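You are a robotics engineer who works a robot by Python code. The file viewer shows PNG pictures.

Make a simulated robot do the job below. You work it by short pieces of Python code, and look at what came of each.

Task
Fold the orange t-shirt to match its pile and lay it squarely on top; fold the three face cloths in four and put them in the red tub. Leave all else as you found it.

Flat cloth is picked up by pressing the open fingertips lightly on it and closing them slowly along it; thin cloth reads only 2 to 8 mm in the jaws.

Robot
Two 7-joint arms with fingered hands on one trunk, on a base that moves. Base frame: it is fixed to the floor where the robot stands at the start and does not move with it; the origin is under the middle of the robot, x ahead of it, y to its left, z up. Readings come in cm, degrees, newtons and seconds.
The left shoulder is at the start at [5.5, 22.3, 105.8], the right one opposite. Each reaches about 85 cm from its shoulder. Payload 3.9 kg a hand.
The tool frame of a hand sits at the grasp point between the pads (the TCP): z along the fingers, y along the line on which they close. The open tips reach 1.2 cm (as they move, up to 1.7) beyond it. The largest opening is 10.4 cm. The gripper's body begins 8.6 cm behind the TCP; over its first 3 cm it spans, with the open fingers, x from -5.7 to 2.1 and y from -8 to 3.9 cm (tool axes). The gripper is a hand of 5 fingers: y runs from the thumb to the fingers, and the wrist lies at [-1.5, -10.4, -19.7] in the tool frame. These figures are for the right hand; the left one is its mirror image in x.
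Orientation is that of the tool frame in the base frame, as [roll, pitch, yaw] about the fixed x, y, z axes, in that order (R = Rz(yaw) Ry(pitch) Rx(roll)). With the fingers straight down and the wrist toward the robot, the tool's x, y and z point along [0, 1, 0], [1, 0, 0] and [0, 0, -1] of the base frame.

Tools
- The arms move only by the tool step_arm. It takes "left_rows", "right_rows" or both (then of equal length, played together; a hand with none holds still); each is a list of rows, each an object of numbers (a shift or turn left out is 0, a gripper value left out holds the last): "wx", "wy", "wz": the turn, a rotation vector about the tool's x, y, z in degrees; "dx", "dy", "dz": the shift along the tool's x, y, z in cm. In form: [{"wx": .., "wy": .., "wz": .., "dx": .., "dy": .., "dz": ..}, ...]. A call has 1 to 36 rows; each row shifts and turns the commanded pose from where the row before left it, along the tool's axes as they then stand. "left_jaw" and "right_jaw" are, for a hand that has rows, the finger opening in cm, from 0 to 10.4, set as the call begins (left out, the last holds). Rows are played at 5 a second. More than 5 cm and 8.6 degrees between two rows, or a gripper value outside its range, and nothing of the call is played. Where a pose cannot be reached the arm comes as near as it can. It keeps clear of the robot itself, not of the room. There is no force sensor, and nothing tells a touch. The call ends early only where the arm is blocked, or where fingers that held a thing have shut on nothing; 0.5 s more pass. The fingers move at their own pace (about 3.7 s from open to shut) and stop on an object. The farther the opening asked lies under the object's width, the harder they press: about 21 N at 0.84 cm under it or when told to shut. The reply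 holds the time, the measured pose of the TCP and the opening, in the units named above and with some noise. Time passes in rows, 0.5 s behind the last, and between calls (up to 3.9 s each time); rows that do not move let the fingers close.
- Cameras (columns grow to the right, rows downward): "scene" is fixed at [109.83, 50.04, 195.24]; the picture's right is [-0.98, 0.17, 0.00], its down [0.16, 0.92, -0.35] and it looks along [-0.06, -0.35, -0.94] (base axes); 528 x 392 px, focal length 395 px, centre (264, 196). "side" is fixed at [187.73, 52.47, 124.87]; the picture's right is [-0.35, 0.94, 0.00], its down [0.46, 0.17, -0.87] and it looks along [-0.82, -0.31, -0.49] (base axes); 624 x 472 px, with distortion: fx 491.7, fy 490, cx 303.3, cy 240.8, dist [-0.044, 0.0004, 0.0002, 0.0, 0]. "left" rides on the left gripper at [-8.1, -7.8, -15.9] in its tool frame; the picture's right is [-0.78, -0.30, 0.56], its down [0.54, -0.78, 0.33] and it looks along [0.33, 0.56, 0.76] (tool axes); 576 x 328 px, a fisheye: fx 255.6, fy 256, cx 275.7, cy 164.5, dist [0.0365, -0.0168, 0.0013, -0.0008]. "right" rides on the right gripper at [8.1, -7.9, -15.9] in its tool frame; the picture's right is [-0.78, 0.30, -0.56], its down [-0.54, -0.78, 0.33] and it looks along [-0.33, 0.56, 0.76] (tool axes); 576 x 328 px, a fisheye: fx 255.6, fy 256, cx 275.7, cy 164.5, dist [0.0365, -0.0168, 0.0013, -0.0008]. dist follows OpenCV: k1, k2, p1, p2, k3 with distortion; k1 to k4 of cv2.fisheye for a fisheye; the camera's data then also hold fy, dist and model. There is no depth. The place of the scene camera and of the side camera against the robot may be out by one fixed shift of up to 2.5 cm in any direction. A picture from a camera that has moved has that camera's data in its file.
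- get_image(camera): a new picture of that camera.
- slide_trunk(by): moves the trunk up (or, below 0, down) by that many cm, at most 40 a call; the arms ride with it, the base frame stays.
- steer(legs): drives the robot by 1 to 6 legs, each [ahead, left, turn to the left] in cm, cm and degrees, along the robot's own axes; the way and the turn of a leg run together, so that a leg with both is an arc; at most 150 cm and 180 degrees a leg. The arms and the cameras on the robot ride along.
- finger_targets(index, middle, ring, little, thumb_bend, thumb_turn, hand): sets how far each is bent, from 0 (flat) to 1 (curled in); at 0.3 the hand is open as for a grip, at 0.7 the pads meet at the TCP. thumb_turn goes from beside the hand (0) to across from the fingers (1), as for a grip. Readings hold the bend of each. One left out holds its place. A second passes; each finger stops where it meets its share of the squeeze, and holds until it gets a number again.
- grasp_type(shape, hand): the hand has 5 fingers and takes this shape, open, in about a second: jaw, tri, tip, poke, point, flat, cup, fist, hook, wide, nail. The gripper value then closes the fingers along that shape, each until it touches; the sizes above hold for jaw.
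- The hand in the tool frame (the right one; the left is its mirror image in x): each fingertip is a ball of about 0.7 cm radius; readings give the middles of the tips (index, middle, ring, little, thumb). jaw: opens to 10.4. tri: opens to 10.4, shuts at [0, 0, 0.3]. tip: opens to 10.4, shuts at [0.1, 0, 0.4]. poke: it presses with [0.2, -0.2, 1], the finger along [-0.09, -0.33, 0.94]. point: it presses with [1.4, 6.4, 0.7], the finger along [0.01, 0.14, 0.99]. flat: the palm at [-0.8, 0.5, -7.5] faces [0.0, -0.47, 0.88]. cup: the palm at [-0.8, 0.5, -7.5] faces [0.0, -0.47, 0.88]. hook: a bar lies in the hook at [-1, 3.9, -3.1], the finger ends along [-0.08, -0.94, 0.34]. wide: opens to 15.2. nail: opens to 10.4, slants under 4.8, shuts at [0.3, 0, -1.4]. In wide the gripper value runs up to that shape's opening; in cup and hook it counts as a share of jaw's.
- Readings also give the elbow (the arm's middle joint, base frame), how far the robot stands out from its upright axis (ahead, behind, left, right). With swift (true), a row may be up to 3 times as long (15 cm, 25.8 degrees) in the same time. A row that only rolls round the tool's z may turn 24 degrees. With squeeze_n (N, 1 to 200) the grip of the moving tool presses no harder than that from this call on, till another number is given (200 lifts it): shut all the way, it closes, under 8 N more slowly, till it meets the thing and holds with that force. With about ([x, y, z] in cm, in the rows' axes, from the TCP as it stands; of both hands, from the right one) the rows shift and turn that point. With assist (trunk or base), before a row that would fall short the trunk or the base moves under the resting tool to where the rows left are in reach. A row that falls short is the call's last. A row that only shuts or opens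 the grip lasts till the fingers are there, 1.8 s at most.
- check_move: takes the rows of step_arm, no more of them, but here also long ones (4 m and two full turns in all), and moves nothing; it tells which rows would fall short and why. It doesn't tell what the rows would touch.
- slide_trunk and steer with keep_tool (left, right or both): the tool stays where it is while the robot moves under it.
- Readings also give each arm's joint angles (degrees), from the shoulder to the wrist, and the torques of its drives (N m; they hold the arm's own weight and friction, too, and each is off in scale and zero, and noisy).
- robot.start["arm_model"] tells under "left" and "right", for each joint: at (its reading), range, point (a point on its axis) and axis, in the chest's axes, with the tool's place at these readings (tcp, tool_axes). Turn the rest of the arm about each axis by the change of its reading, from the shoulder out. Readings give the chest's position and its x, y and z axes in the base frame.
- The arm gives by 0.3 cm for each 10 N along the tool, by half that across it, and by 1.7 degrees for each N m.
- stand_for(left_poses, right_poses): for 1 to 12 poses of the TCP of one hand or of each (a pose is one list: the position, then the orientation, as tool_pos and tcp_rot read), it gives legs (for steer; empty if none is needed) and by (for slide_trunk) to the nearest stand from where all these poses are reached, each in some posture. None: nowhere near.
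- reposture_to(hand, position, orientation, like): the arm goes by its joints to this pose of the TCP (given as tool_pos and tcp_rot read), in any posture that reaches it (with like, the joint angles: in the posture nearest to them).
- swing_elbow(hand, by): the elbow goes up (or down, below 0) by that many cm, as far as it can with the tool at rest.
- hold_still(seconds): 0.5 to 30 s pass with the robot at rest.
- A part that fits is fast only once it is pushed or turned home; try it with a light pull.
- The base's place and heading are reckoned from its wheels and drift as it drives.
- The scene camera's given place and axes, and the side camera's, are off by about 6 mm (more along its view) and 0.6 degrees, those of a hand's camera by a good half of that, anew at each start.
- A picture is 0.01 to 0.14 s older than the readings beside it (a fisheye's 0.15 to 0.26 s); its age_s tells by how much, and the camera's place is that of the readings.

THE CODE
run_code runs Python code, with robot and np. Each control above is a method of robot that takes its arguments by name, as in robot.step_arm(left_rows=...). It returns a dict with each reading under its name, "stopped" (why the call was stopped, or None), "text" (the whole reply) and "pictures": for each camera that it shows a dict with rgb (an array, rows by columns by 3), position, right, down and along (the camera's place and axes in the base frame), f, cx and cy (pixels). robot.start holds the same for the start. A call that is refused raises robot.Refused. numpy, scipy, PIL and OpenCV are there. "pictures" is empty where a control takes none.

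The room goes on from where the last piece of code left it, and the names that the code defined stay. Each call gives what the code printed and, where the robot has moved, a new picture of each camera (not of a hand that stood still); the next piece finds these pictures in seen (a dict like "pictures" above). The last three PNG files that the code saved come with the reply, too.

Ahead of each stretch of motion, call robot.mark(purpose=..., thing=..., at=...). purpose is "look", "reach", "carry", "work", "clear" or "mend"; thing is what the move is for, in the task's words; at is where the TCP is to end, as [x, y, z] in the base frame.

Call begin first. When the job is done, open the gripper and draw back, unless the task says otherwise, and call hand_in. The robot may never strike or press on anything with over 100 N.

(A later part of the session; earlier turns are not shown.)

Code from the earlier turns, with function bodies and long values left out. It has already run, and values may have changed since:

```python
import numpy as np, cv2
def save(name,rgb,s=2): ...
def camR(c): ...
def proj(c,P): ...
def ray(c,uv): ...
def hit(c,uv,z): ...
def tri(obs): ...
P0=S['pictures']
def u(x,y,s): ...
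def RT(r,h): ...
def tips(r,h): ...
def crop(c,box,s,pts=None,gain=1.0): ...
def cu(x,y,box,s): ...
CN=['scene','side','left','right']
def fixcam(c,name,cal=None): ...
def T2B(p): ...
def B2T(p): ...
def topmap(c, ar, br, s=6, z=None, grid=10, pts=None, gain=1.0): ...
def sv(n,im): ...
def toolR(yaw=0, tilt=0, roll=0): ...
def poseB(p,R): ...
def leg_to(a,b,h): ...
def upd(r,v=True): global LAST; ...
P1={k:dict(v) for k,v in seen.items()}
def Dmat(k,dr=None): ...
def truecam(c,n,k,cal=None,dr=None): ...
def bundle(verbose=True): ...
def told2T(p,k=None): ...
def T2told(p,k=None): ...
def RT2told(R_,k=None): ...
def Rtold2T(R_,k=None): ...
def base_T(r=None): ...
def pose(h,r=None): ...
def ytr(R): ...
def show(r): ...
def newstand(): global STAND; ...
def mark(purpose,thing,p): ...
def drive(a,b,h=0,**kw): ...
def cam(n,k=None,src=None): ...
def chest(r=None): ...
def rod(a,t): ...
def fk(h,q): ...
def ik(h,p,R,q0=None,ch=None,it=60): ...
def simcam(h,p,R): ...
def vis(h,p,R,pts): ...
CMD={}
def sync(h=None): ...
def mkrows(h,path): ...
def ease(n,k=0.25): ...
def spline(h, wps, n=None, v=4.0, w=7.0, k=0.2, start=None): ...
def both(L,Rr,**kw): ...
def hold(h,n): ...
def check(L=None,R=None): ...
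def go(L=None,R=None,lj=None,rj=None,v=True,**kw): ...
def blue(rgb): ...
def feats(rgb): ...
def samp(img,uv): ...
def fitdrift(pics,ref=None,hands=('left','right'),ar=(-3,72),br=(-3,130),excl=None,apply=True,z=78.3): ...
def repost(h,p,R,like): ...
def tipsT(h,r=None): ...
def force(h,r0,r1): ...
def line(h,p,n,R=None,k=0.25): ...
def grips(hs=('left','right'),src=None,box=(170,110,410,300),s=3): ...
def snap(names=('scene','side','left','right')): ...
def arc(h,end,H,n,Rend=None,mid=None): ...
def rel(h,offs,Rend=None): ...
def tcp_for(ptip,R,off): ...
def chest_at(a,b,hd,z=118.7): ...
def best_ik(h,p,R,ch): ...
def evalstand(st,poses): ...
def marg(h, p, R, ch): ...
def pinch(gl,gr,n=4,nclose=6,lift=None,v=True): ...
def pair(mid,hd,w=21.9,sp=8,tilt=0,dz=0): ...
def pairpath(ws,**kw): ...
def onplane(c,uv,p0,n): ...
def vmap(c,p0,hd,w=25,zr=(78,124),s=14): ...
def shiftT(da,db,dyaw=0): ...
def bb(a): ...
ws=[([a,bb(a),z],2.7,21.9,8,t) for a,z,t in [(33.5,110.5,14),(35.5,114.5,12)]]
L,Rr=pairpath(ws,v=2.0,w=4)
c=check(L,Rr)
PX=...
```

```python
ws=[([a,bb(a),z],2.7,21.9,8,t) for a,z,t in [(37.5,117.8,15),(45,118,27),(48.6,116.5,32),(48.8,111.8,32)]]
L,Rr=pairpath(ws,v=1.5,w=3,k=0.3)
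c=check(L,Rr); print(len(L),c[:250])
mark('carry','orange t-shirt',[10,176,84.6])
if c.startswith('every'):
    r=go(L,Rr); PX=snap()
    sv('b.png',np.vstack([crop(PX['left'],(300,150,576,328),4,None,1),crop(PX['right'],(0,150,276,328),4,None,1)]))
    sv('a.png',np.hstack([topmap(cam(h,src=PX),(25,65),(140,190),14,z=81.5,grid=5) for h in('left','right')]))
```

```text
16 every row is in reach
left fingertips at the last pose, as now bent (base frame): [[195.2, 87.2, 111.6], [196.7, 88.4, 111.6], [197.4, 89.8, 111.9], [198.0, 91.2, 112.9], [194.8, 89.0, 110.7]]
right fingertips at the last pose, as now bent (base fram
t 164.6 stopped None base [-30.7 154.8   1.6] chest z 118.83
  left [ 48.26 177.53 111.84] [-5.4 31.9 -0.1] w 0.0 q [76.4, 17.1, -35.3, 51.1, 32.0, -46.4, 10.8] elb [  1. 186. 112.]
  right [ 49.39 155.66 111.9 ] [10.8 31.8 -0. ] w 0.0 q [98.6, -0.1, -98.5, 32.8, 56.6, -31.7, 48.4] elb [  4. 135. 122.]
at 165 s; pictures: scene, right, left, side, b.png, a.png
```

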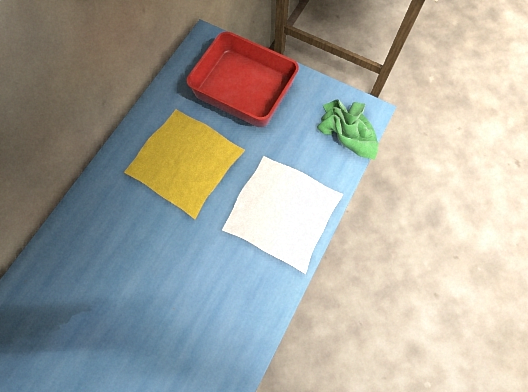

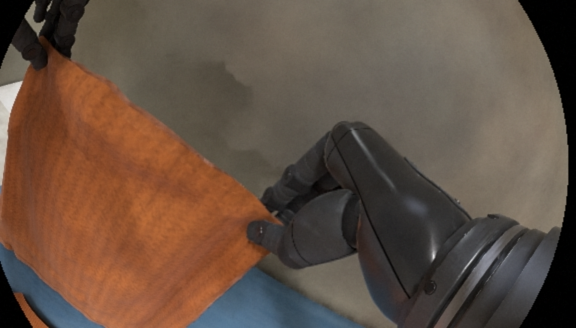

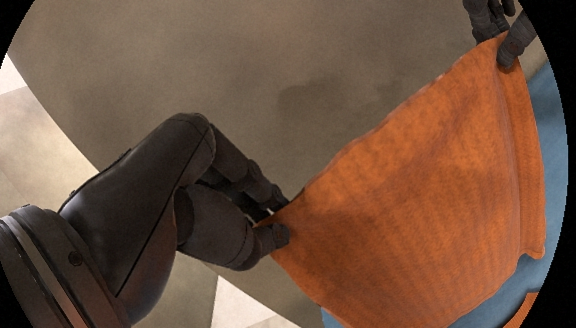

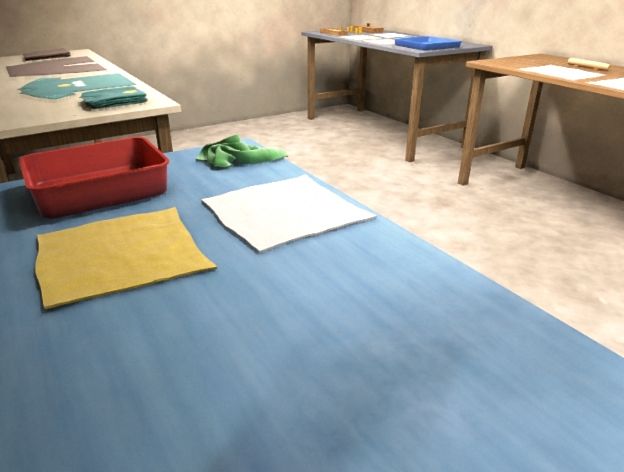

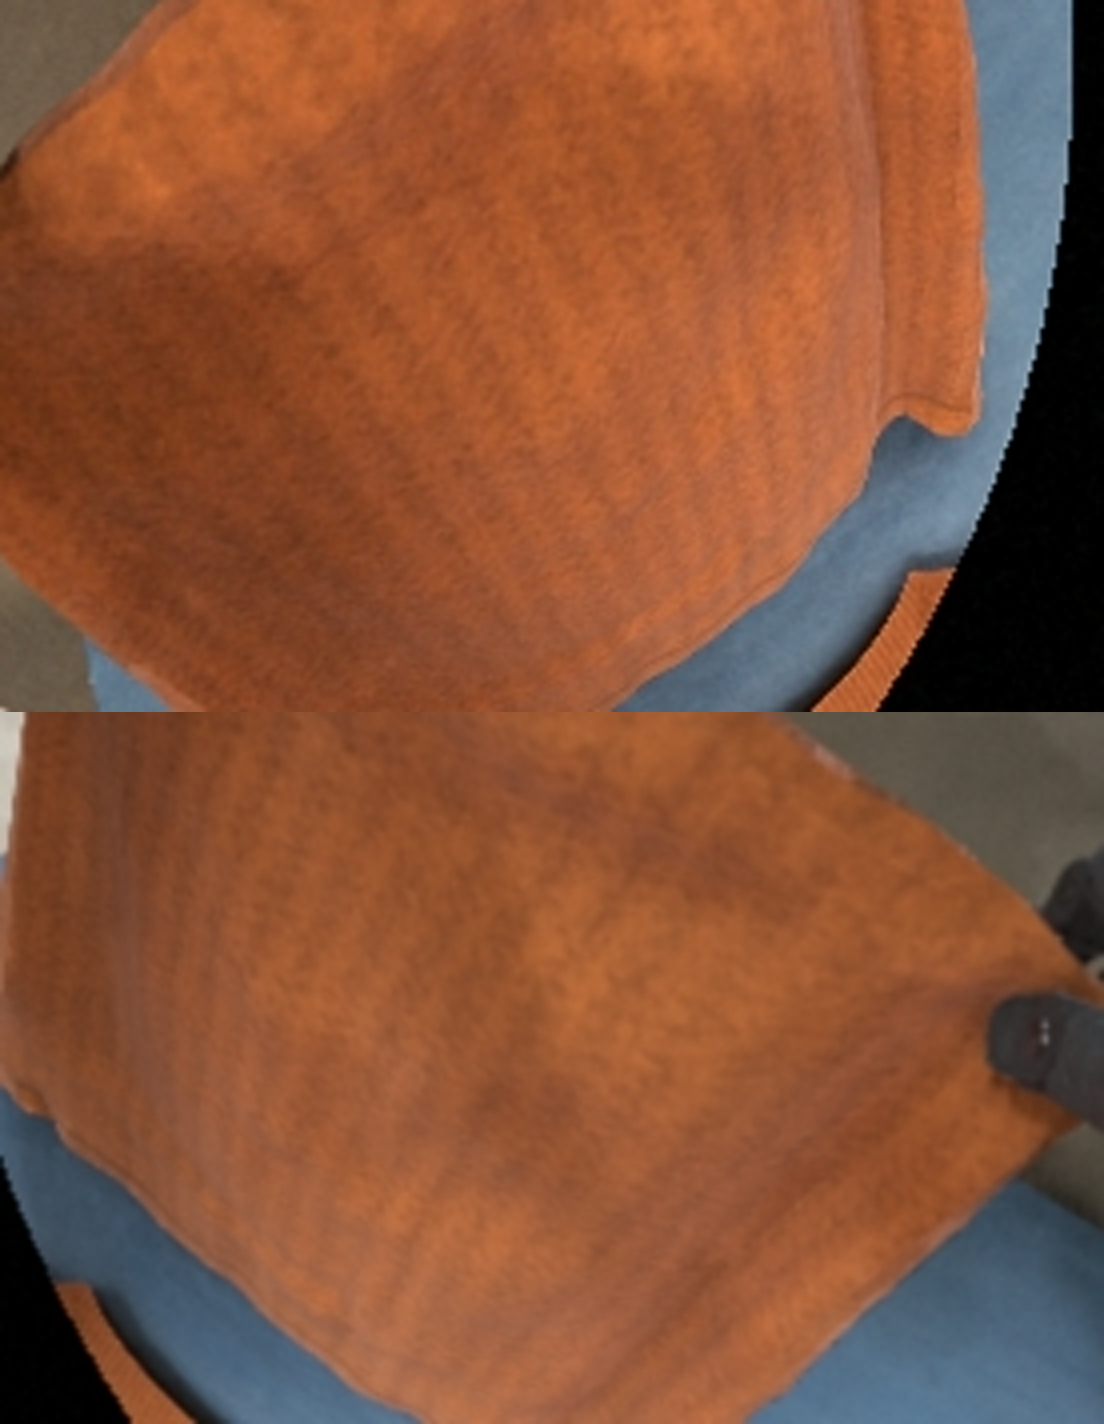

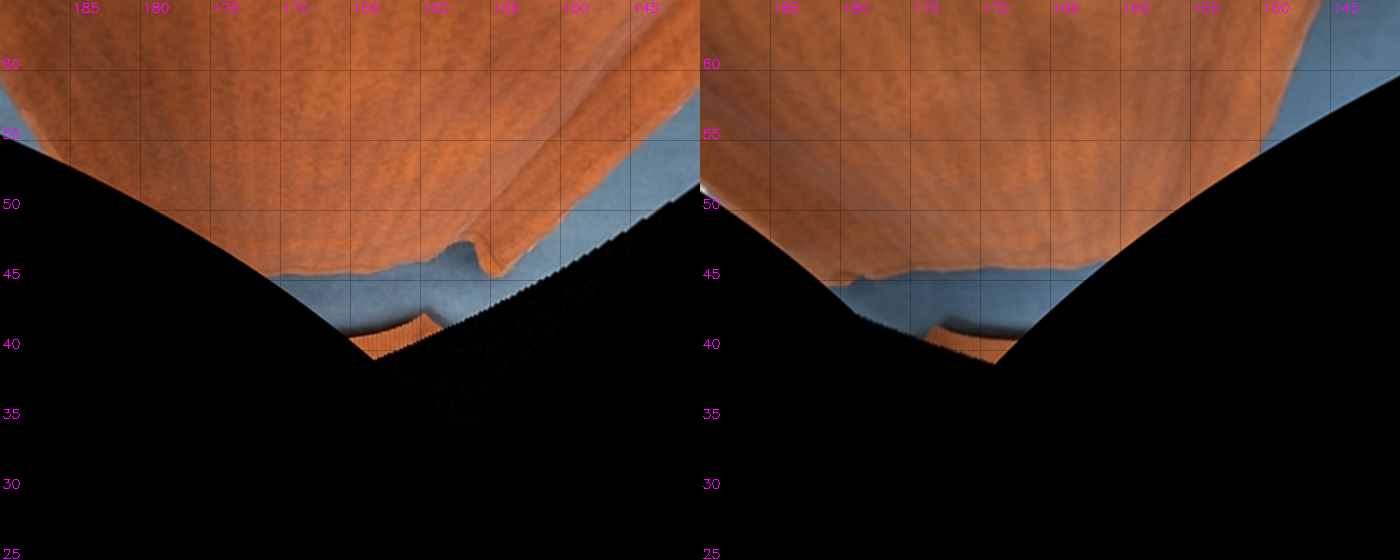

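```python
ws=[([a,bb(a),z],2.7,21.9,8,t) for a,z,t in [(44,110.3,30),(37,107.5,27),(29,103.3,25),(21,96.8,24),(14.8,89.8,23),(12,86.5,22),(10.6,84.8,20)]]
L,Rr=pairpath(ws,v=2.2,w=4)
c=check(L,Rr); print(len(L),c[:250])
if c.startswith('every'):
    r=go(L,Rr); PX=snap()
    sv('a.png',np.hstack([topmap(cam(h,src=PX),(-3,57),(135,195),12,z=83,grid=5) for h in('left','right')]))
    sv('b.png',np.vstack([cv2.resize(PX[h]['rgb'],None,fx=2,fy=2,interpolation=cv2.INTER_CUBIC) for h in('left','right')]))
    print(B2T(cam('left',src=PX)['position']))
```

```text
27 every row is in reach
left fingertips at the last pose, as now bent (base frame): [[164.8, 110.2, 84.5], [166.3, 111.5, 84.4], [166.9, 112.8, 84.8], [167.7, 114.0, 86.0], [164.2, 112.0, 84.0]]
right fingertips at the last pose, as now bent (base fram
t 172.3 stopped None base [-30.7 154.8   1.6] chest z 118.83
  left [ 10.13 175.7   84.76] [-5.1 20.  -0.1] w 0.0 q [6.1, 48.4, -34.0, 130.6, -0.7, -59.8, 53.1] elb [-27. 201.  96.]
  right [ 11.14 153.82  84.8 ] [10.4 20.3  0.1] w 0.0 q [79.7, 22.7, -118.2, 121.1, 5.0, -84.8, 111.7] elb [  2. 122. 111.]
[ -2.65897593 168.90522529  96.48095851]
at 173 s; pictures: scene, right, left, side, a.png, b.png
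```

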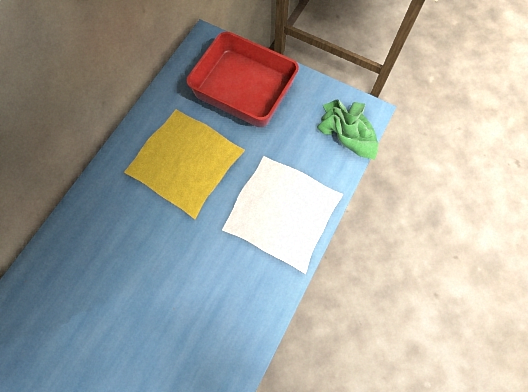

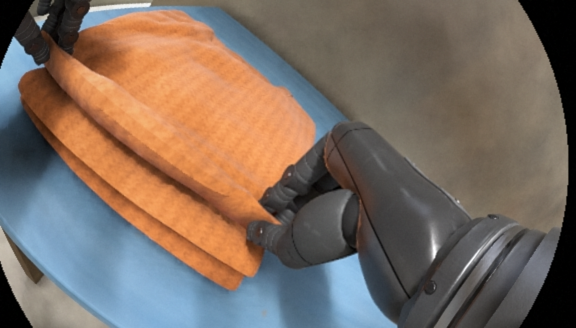

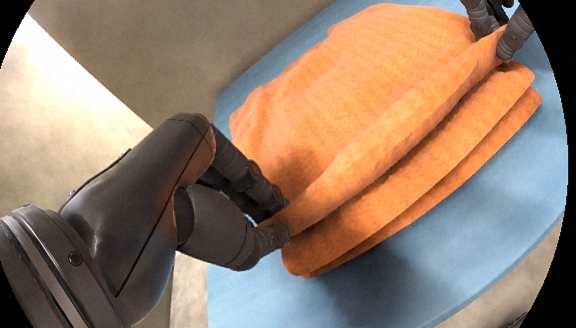

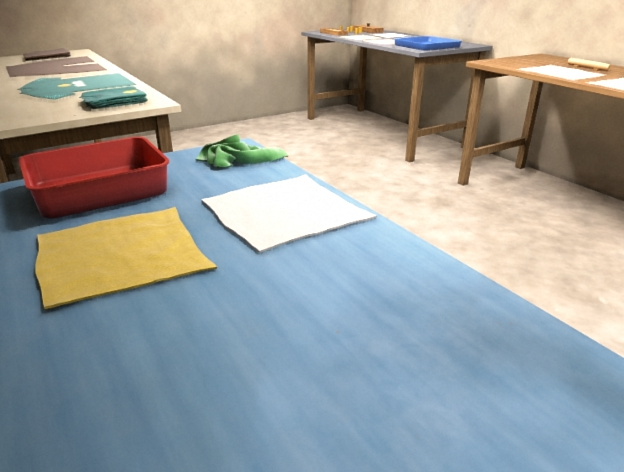

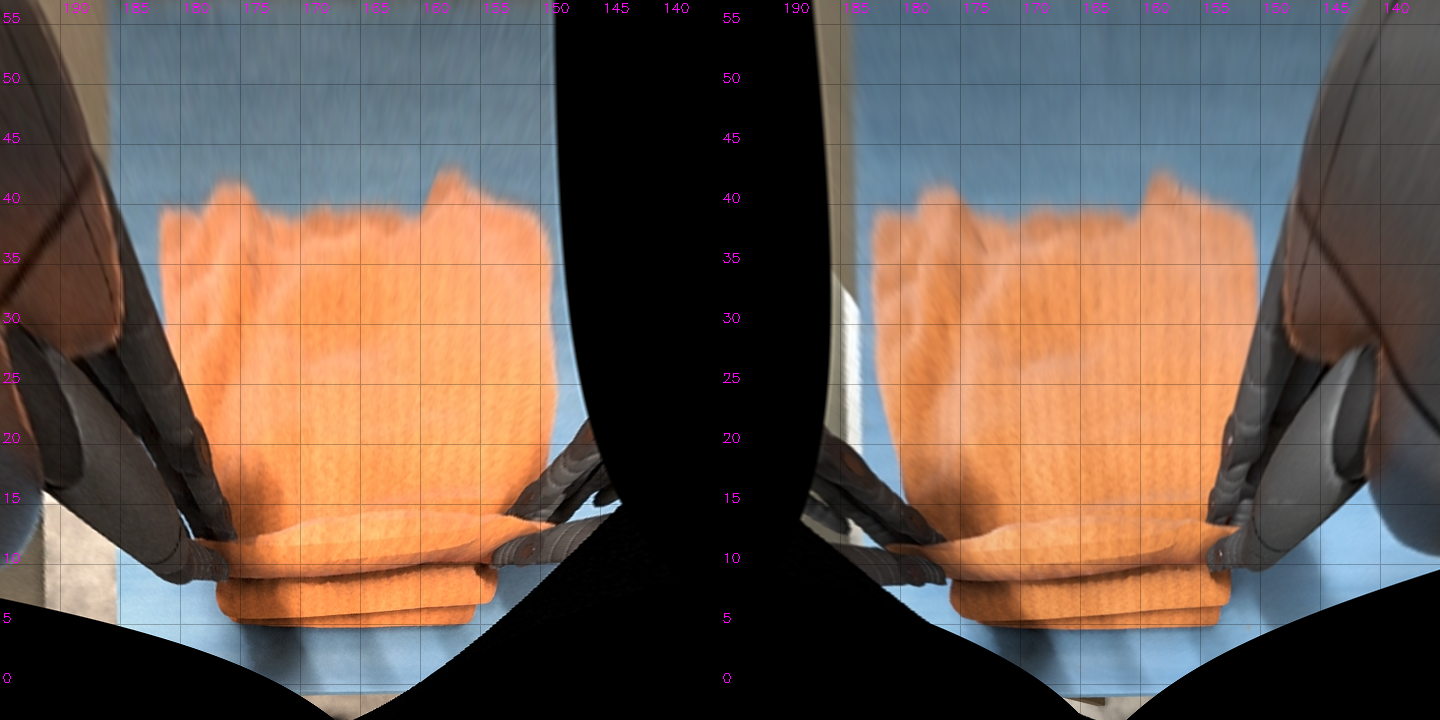

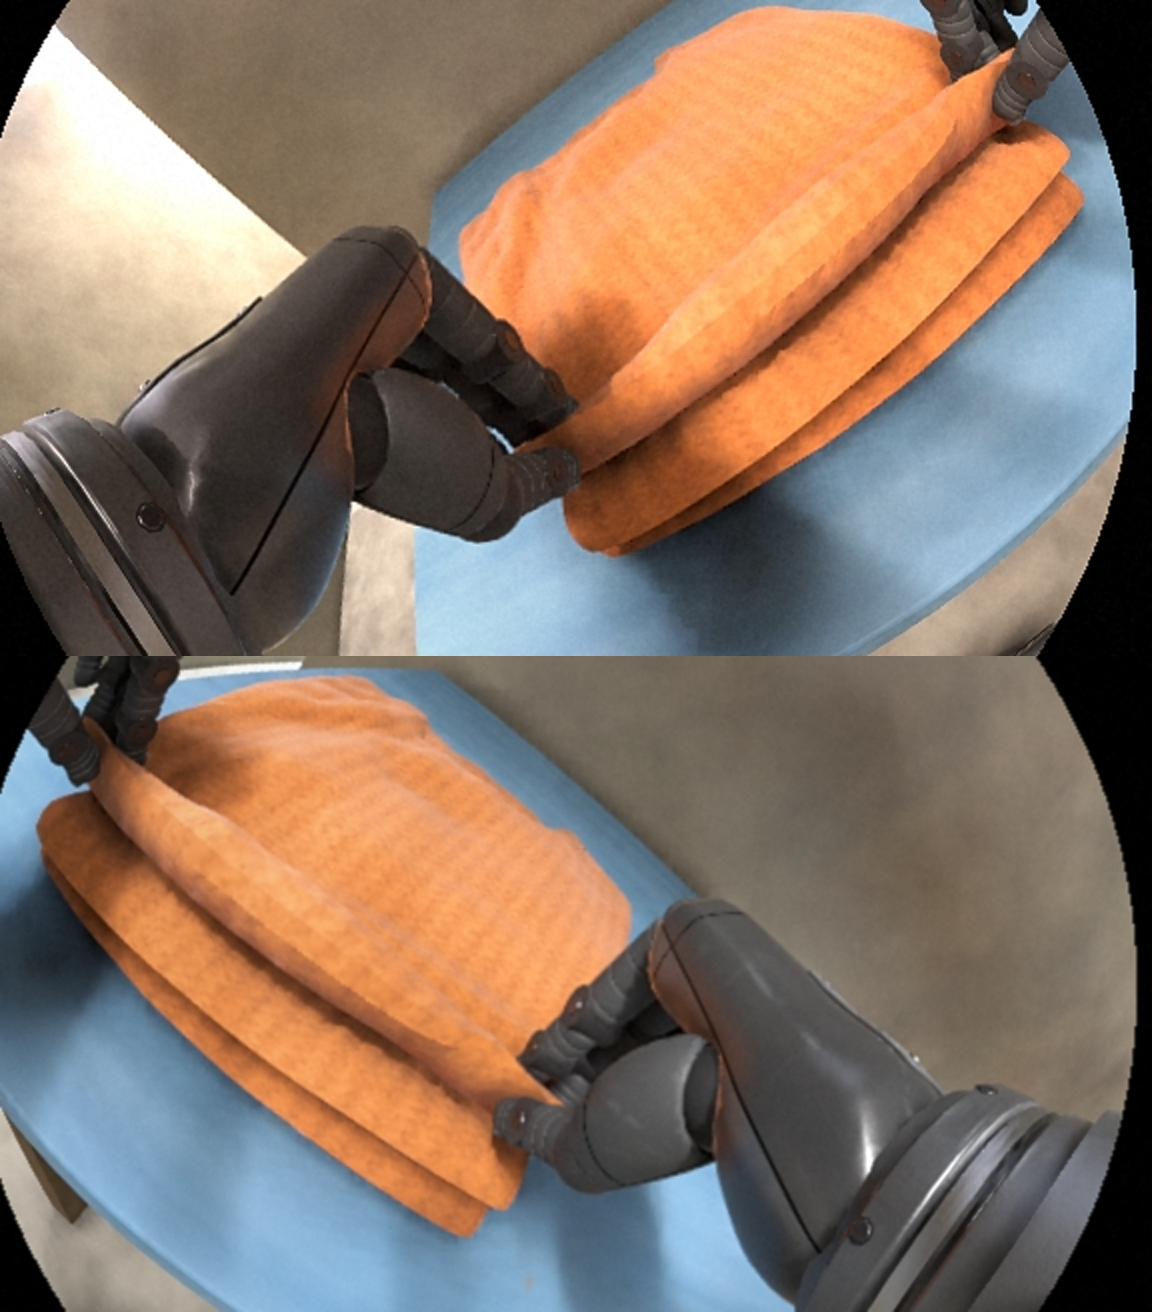

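```python
mark('clear','orange t-shirt',[20,176,106])
def relpair(offs,tilts):
    out=[]
    for h,sg in(('left',-1),('right',1)):
        p0=CMD[h][0]; out.append([(p0+np.array(o,float),toolR(2.7+8*sg,t)) for o,t in zip(offs,tilts)])
    return out
offs=[[-.2,0,-.2],[-.4,0,-.3],[-.5,0,-.3],[-.6,0,-.3],[-.7,0,-.2],[-.9,0,-.1],[-1.1,0,0],[-1.3,0,.2],[-1.5,0,.6],[-1.6,0,1.4],[-1.5,0,2.8],[-1,0,4.8],[0,0,7.4],[1.6,0,10.4],[3.6,0,13.4],[5.8,0,16.2],[8,0,18.6],[10,0,20.4],[11.4,0,21.5]]
tl=[20]*10+list(np.linspace(19,8,9))
L,Rr=relpair(offs,tl)
c=check(L,Rr); print(len(L),c[:250])
if c.startswith('every'):
    r=go(L,Rr,4.5,4.5); PX=snap()
    sv('a.png',np.hstack([topmap(cam(h,src=PX),(-2,52),(140,192),14,z=83.3,grid=5) for h in('left','right')]))
    sv('b.png',np.vstack([cv2.resize(PX[h]['rgb'],None,fx=2,fy=2,interpolation=cv2.INTER_CUBIC) for h in('left','right')]))
```

```text
19 every row is in reach
left fingertips at the last pose, as now bent (base frame): [[173.4, 103.0, 105.9], [174.9, 104.2, 105.9], [175.7, 105.5, 106.3], [176.6, 106.6, 107.5], [172.8, 104.8, 105.8]]
right fingertips at the last pose, as now bent (base
t 177.9 stopped None base [-30.7 154.8   1.6] chest z 119.0
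  left [ 21.51 175.69 106.32] [-5.3  7.9  0. ] w 4.46 q [57.4, 36.0, -32.0, 112.5, 40.5, -96.7, 34.7] elb [ -7. 196. 105.]
  right [ 22.51 153.9  106.33] [10.8  8.1  0.1] w 4.49 q [104.9, 25.7, -96.1, 103.3, 58.1, -71.9, 75.8] elb [  2. 121. 126.]
at 178 s; pictures: scene, right, left, side, a.png, b.png
```

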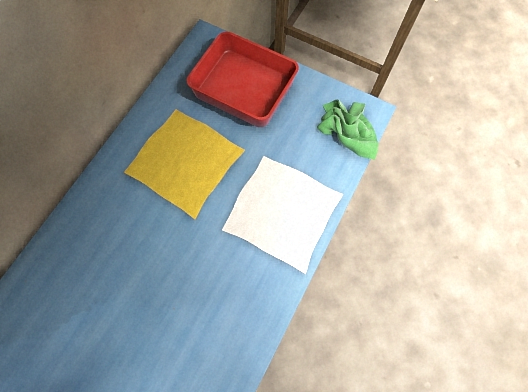

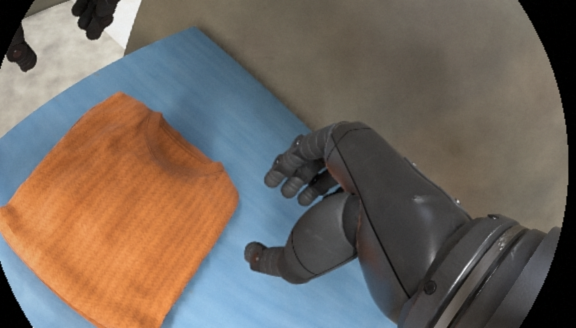

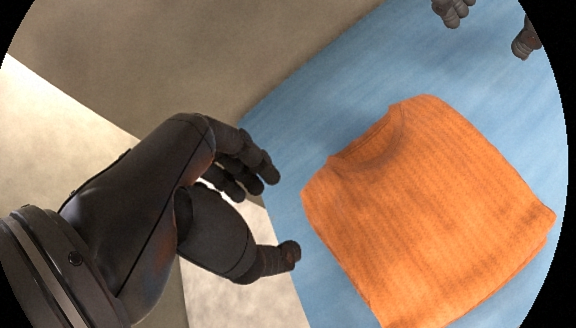

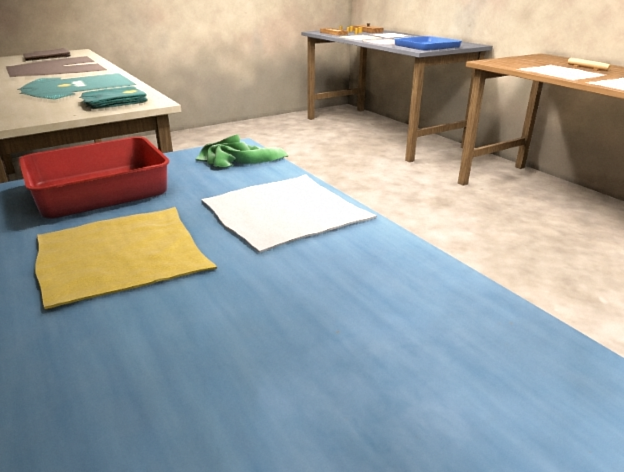

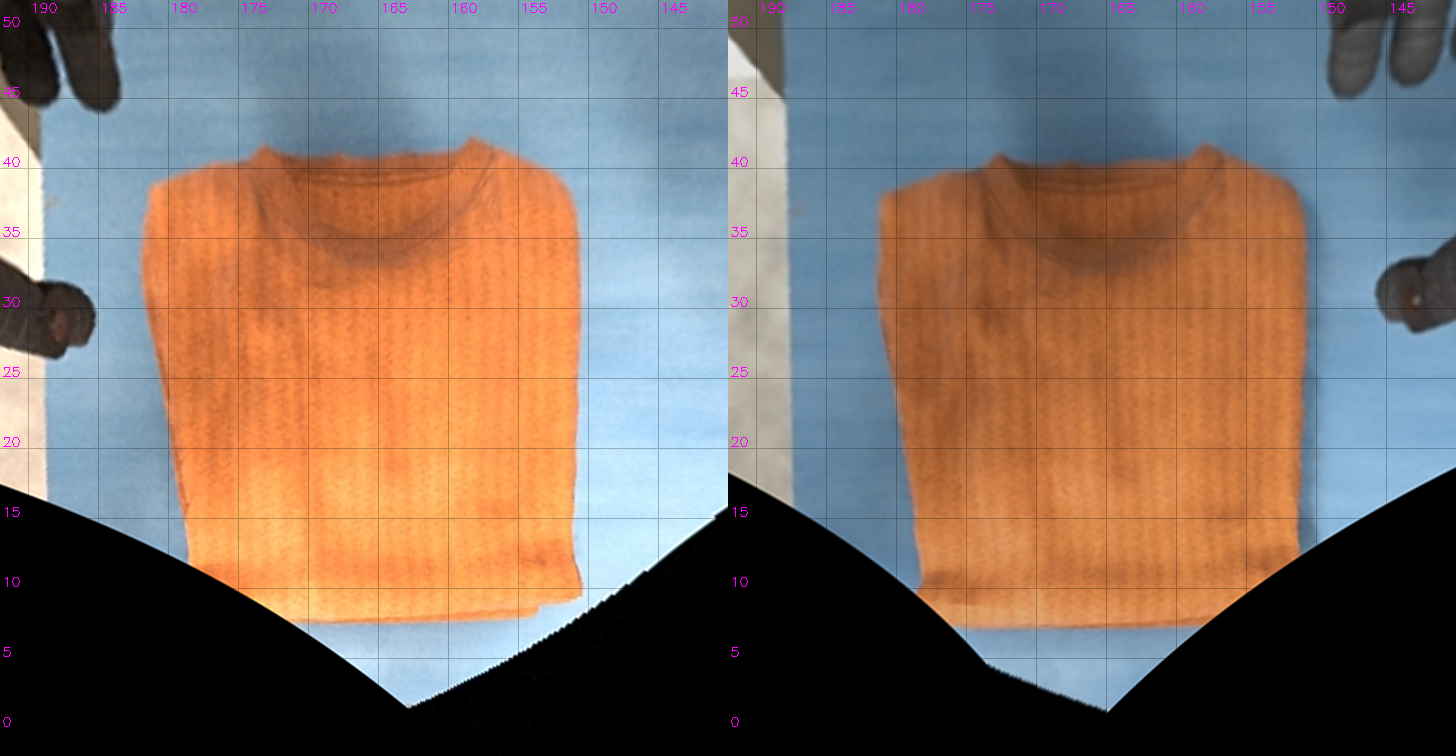

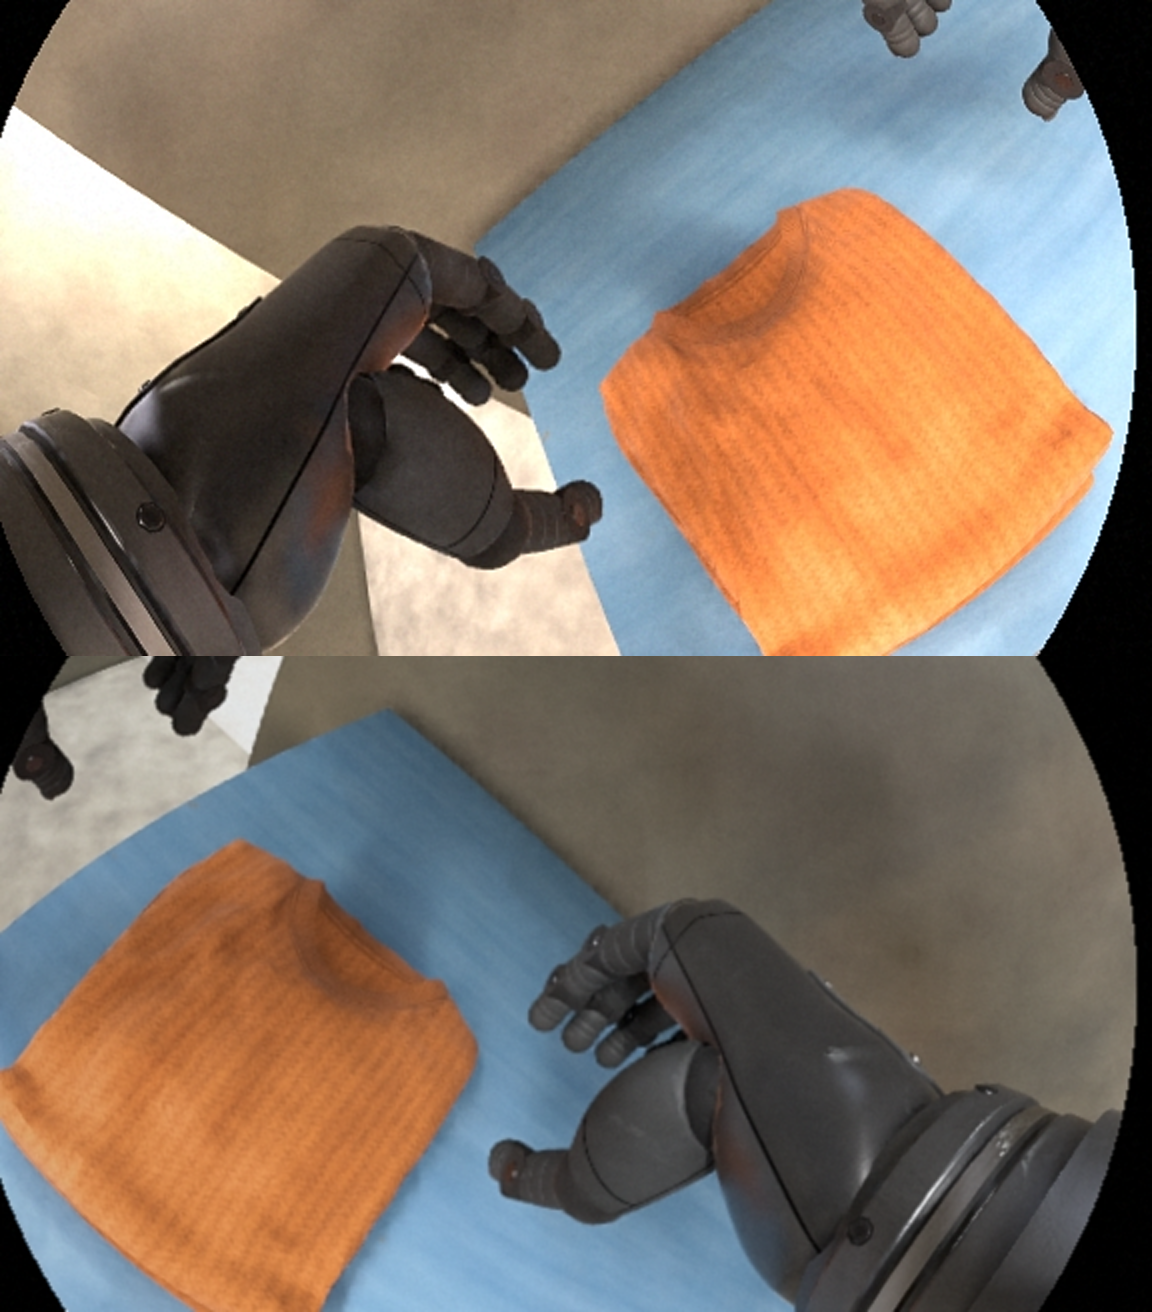

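```python
def avgsnap(names,n=5):
    out={}
    for nm in names:
        ps=[robot.get_image(camera=nm)['pictures'][nm] for i in range(n)]
        d=dict(ps[-1]); d['rgb']=np.mean([p['rgb'] for p in ps],0).round().astype(np.uint8); out[nm]=d
    return out
PS=avgsnap(('left','right'))
def sweep(cams,ar,br,zs,s=6,win=13):
    sc=[]
    for z in zs:
        g=[]
        for c in cams:
            m=topmap(c,ar,br,s,z=z,grid=0).astype(np.float32).mean(2); m=cv2.GaussianBlur(m,(0,0),0.8); m=m-cv2.GaussianBlur(m,(0,0),4); g.append(m)
        f=lambda x: cv2.GaussianBlur(x,(0,0),win/2)
        v=0;k=0
        for i in range(len(g)):
            for j in range(i):
                v=v+f(g[i]*g[j])/np.sqrt(f(g[i]**2)*f(g[j]**2)+1e-3); k+=1
        sc.append(v/k)
    sc=np.array(sc); return zs[sc.argmax(0)],sc.max(0)
zs=np.arange(80.5,88,0.2)
Z,Q=sweep([cam(h,src=PS) for h in('left','right')],(4,46),(146,186),zs)
np.set_printoptions(linewidth=200)
print('b:',np.arange(183,148,-3))
for a in range(41,7,-3): print(a,[float(Z[int((46-a)*6),int((186-b)*6)].round(1)) for b in range(183,148,-3)])
sv('a.png',np.hstack([topmap(cam(h,src=PS),(2,48),(144,188),16,z=83.3,grid=5,gain=0.8) for h in('left','right')]))
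```

```text
b: [183 180 177 174 171 168 165 162 159 156 153 150]
41 [81.1, 81.7, 87.3, 87.1, 85.3, 86.1, 82.3, 87.9, 87.9, 83.9, 85.1, 82.3]
38 [82.1, 83.1, 83.5, 83.5, 84.7, 87.9, 82.3, 81.9, 83.5, 83.9, 83.7, 86.9]
35 [80.5, 82.9, 83.9, 84.1, 84.7, 87.9, 83.1, 83.7, 84.7, 84.5, 84.1, 81.3]
32 [81.7, 82.7, 83.9, 84.3, 84.1, 87.7, 87.5, 85.1, 85.1, 84.9, 84.1, 82.3]
29 [82.1, 82.9, 84.1, 84.9, 84.5, 84.9, 84.9, 84.9, 85.3, 84.7, 84.1, 81.5]
26 [80.5, 81.1, 83.9, 84.1, 84.3, 84.3, 84.1, 84.3, 84.9, 84.3, 83.7, 80.7]
23 [85.3, 87.9, 83.9, 83.9, 83.7, 83.7, 83.9, 83.7, 84.5, 83.9, 83.5, 81.1]
20 [86.9, 87.9, 83.7, 84.1, 83.9, 83.5, 83.7, 83.5, 84.1, 83.5, 83.3, 80.7]
17 [85.5, 87.9, 84.1, 83.9, 83.5, 82.9, 83.1, 83.1, 83.7, 83.5, 83.3, 80.7]
14 [86.9, 87.9, 82.9, 83.3, 83.3, 82.7, 87.3, 82.7, 83.5, 83.9, 87.9, 81.1]
11 [87.9, 87.9, 80.9, 82.3, 83.1, 83.1, 82.9, 83.1, 83.5, 84.9, 84.3, 80.5]
8 [85.5, 87.9, 80.5, 84.5, 83.5, 82.7, 83.3, 82.7, 83.7, 80.9, 84.7, 83.5]
at 178 s; pictures: a.png
```

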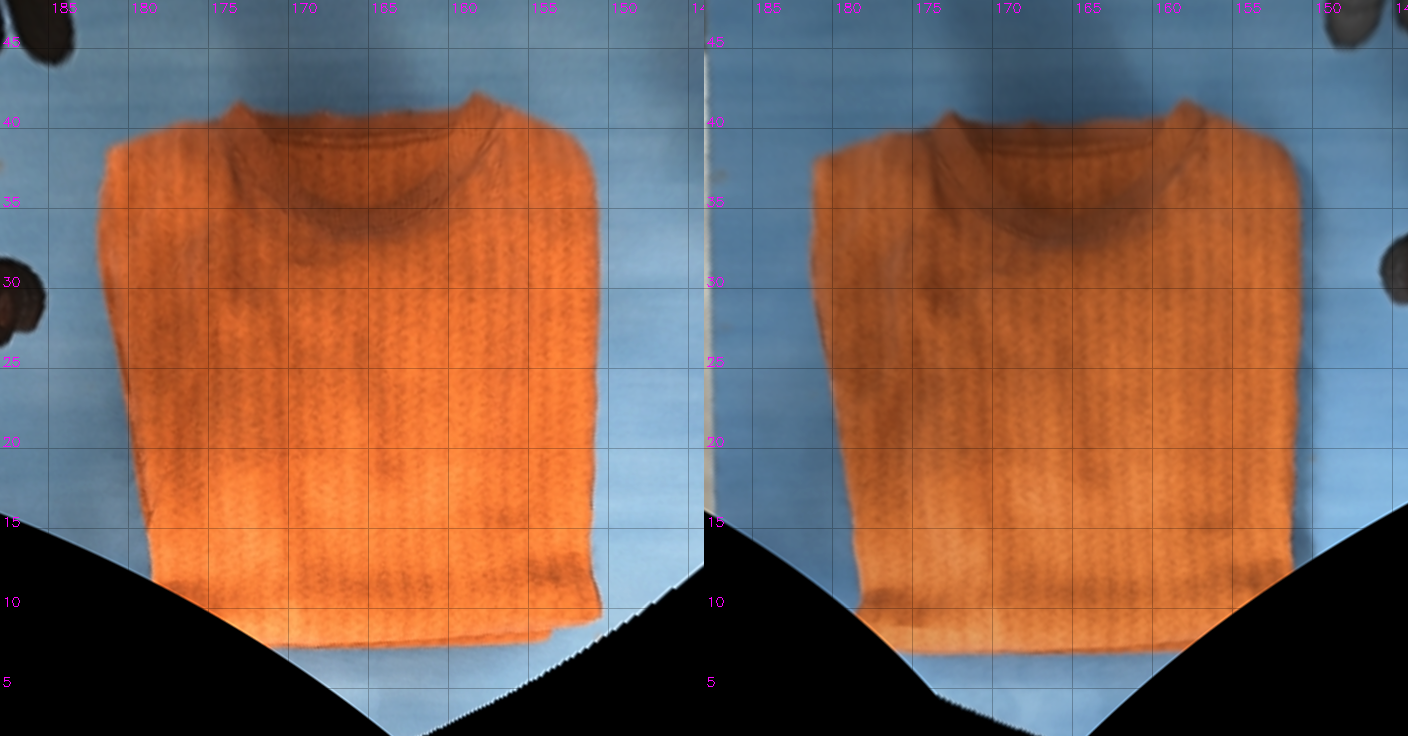

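```python
Rl=toolR(8); Rq=toolR(-2)
L,Rr=both([([31,183.3,90],Rl),([32,183.5,83.1],Rl)],[([31,148.6,90],Rq),([32,148.4,83.1],Rq)],v=2.6,w=5)
L2=spline('left',[([32,180.4,83.1],Rl)],n=4,start=L[-1]); R2_=spline('right',[([32,151.1,83.1],Rq)],n=4,start=Rr[-1])
L3=spline('left',[([32,182,83.8],Rl),([31,182.5,88],Rl),([22,176,104],toolR(-5,8))],n=11,start=L2[-1]); R3_=spline('right',[([32,149.5,83.8],Rq),([31,149,88],Rq),([22,152,104],toolR(10,8))],n=11,start=R2_[-1])
c=check(L+L2+L3,Rr+R2_+R3_); print(len(L+L2+L3),c[:200])
q=None
for p,R in L+L2+L3: q,e,el=ik('left',p,R,q); print(int(el[1]),end=' ')
if c.startswith('every'):
    mark('work','orange t-shirt',[32,180.4,83.1])
    r=go(L+L2,Rr+R2_,8.0,8.0)
    mark('clear','orange t-shirt',[22,176,104])
    r=go(L3,R3_); PS=avgsnap(('left','right'),3)
    sv('a.png',np.hstack([topmap(cam(h,src=PS),(2,48),(144,188),16,z=83.3,grid=5,gain=0.8) for h in('left','right')]))
    Z,Q=sweep([cam(h,src=PS) for h in('left','right')],(4,46),(146,186),zs)
    for a in range(41,7,-3): print(a,[float(Z[int((46-a)*6),int((186-b)*6)].round(1)) for b in range(183,148,-3)])
```

```text
28 every row is in reach
left fingertips at the last pose, as now bent (base frame): [[175.9, 100.9, 104.0], [177.1, 102.1, 104.0], [178.2, 103.2, 104.4], [179.3, 104.3, 105.7], [172.1, 105.5, 103.3]]
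ri
196 196 196 196 195 195 194 194 193 193 192 192 192 191 191 191 190 191 191 192 193 194 195 196 196 196 196 196 t 182.0 stopped None base [-30.7 154.8   1.6] chest z 118.87
  left [ 32.01 180.34  83.1 ] [ 7.9  0.1 -0.2] w 8.07 q [48.3, 26.2, -39.4, 72.4, 25.3, -67.7, 33.4] elb [ -7. 191.  99.]
  right [ 32.07 151.12  83.11] [-1.7  0.1  0.1] w 8.05 q [81.9, 13.6, -104.2, 66.2, 49.6, -55.4, 75.3] elb [  4. 127. 113.]
t 185.4 stopped None base [-30.7 154.8   1.6] chest z 118.89
  left [ 21.96 175.91 104.06] [-5.   8.2 -0.1] w 8.07 q [54.1, 36.3, -32.0, 112.3, 38.3, -93.7, 34.4] elb [ -8. 196. 104.]
  right [ 22.01 152.   104.01] [10.1  8.1 -0.2] w 8.05 q [102.7, 28.8, -97.2, 106.7, 54.7, -71.8, 77.6] elb [  1. 119. 124.]
41 [82.3, 82.3, 82.9, 81.7, 82.9, 82.1, 81.5, 81.9, 83.1, 83.5, 83.7, 81.1]
38 [83.3, 83.5, 83.5, 83.9, 83.5, 82.9, 82.7, 82.9, 84.3, 84.1, 83.9, 87.5]
35 [83.7, 83.9, 84.1, 84.5, 83.9, 86.9, 82.9, 83.5, 84.9, 84.5, 84.1, 80.5]
32 [82.3, 83.3, 84.1, 84.9, 84.5, 84.7, 85.3, 85.1, 85.3, 84.7, 80.5, 80.9]
29 [82.7, 80.5, 84.1, 85.1, 84.5, 85.1, 85.1, 85.3, 85.5, 84.7, 84.1, 81.3]
26 [80.5, 84.1, 84.1, 84.5, 84.1, 84.3, 84.5, 84.7, 85.1, 84.5, 80.5, 81.5]
23 [86.7, 80.5, 84.3, 84.3, 84.1, 84.1, 84.1, 84.1, 84.9, 84.3, 83.7, 81.3]
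20 [83.3, 85.1, 84.5, 84.5, 84.3, 83.7, 84.1, 83.7, 84.3, 83.9, 83.7, 81.3]
17 [80.5, 84.3, 84.5, 84.3, 83.7, 83.3, 83.5, 83.3, 84.1, 83.7, 83.5, 82.1]
14 [81.5, 83.7, 85.9, 87.7, 83.5, 82.9, 82.7, 82.9, 83.7, 83.7, 80.5, 87.9]
11 [82.7, 85.1, 87.1, 87.9, 80.5, 83.7, 83.3, 83.5, 83.9, 87.9, 87.9, 87.9]
8 [80.5, 85.9, 87.9, 87.9, 80.5, 80.5, 80.5, 83.5, 86.5, 87.9, 87.9, 87.9]
at 185 s; pictures: scene, right, left, side, a.png
```

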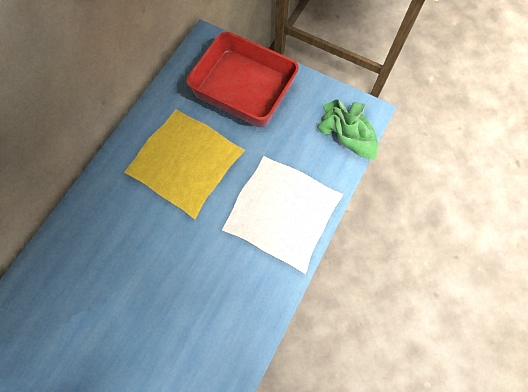

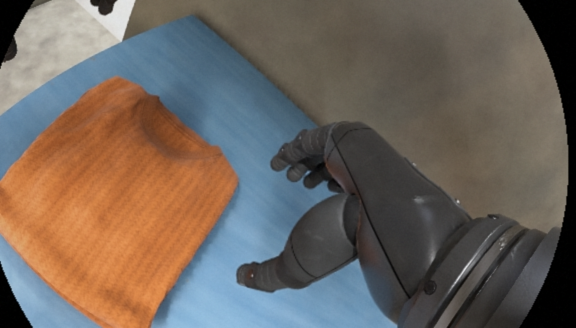

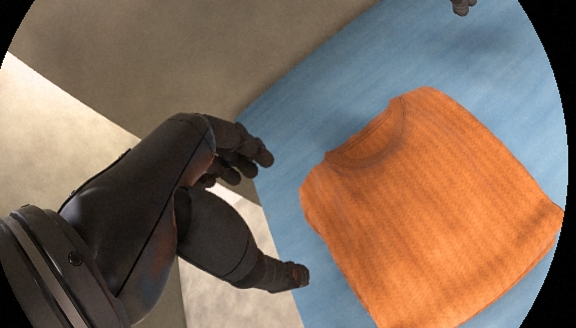

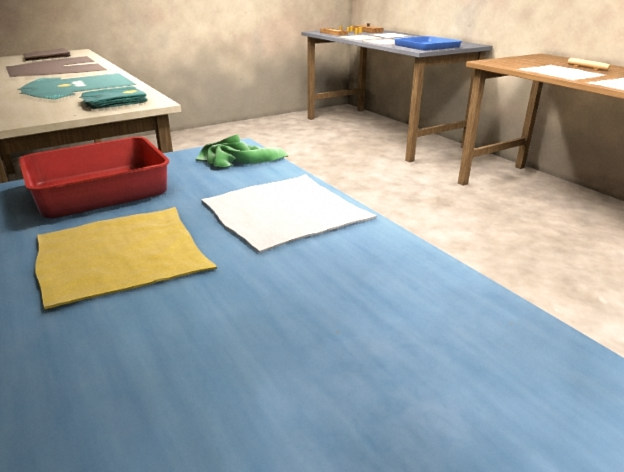

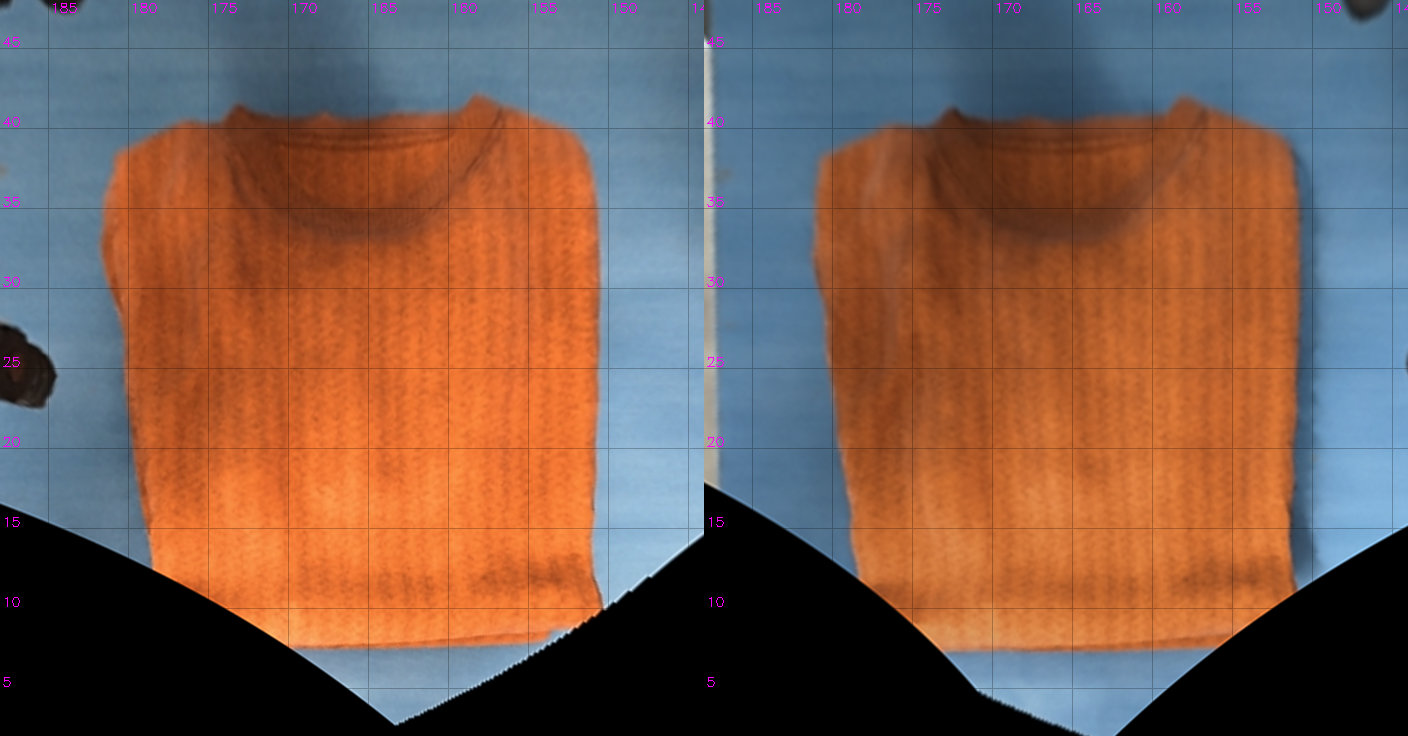

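```python
C0={n:truecam(P0[n],n,0) for n in CN}; cR1=truecam(P1['right'],'right',1)
ims=[]
for z in(86,87,88):
    ims.append(np.hstack([topmap(c,(28,74),(-2,40),10,z=z,grid=5) for c in(C0['scene'],C0['side'],cR1)]))
sv('a.png',np.vstack(ims))
sv('b.png',np.hstack([topmap(c,(28,74),(-2,40),14,z=78.4,grid=5,gain=1.3) for c in(C0['scene'],cR1)]))
```

```text
at 185 s; pictures: a.png, b.png
```

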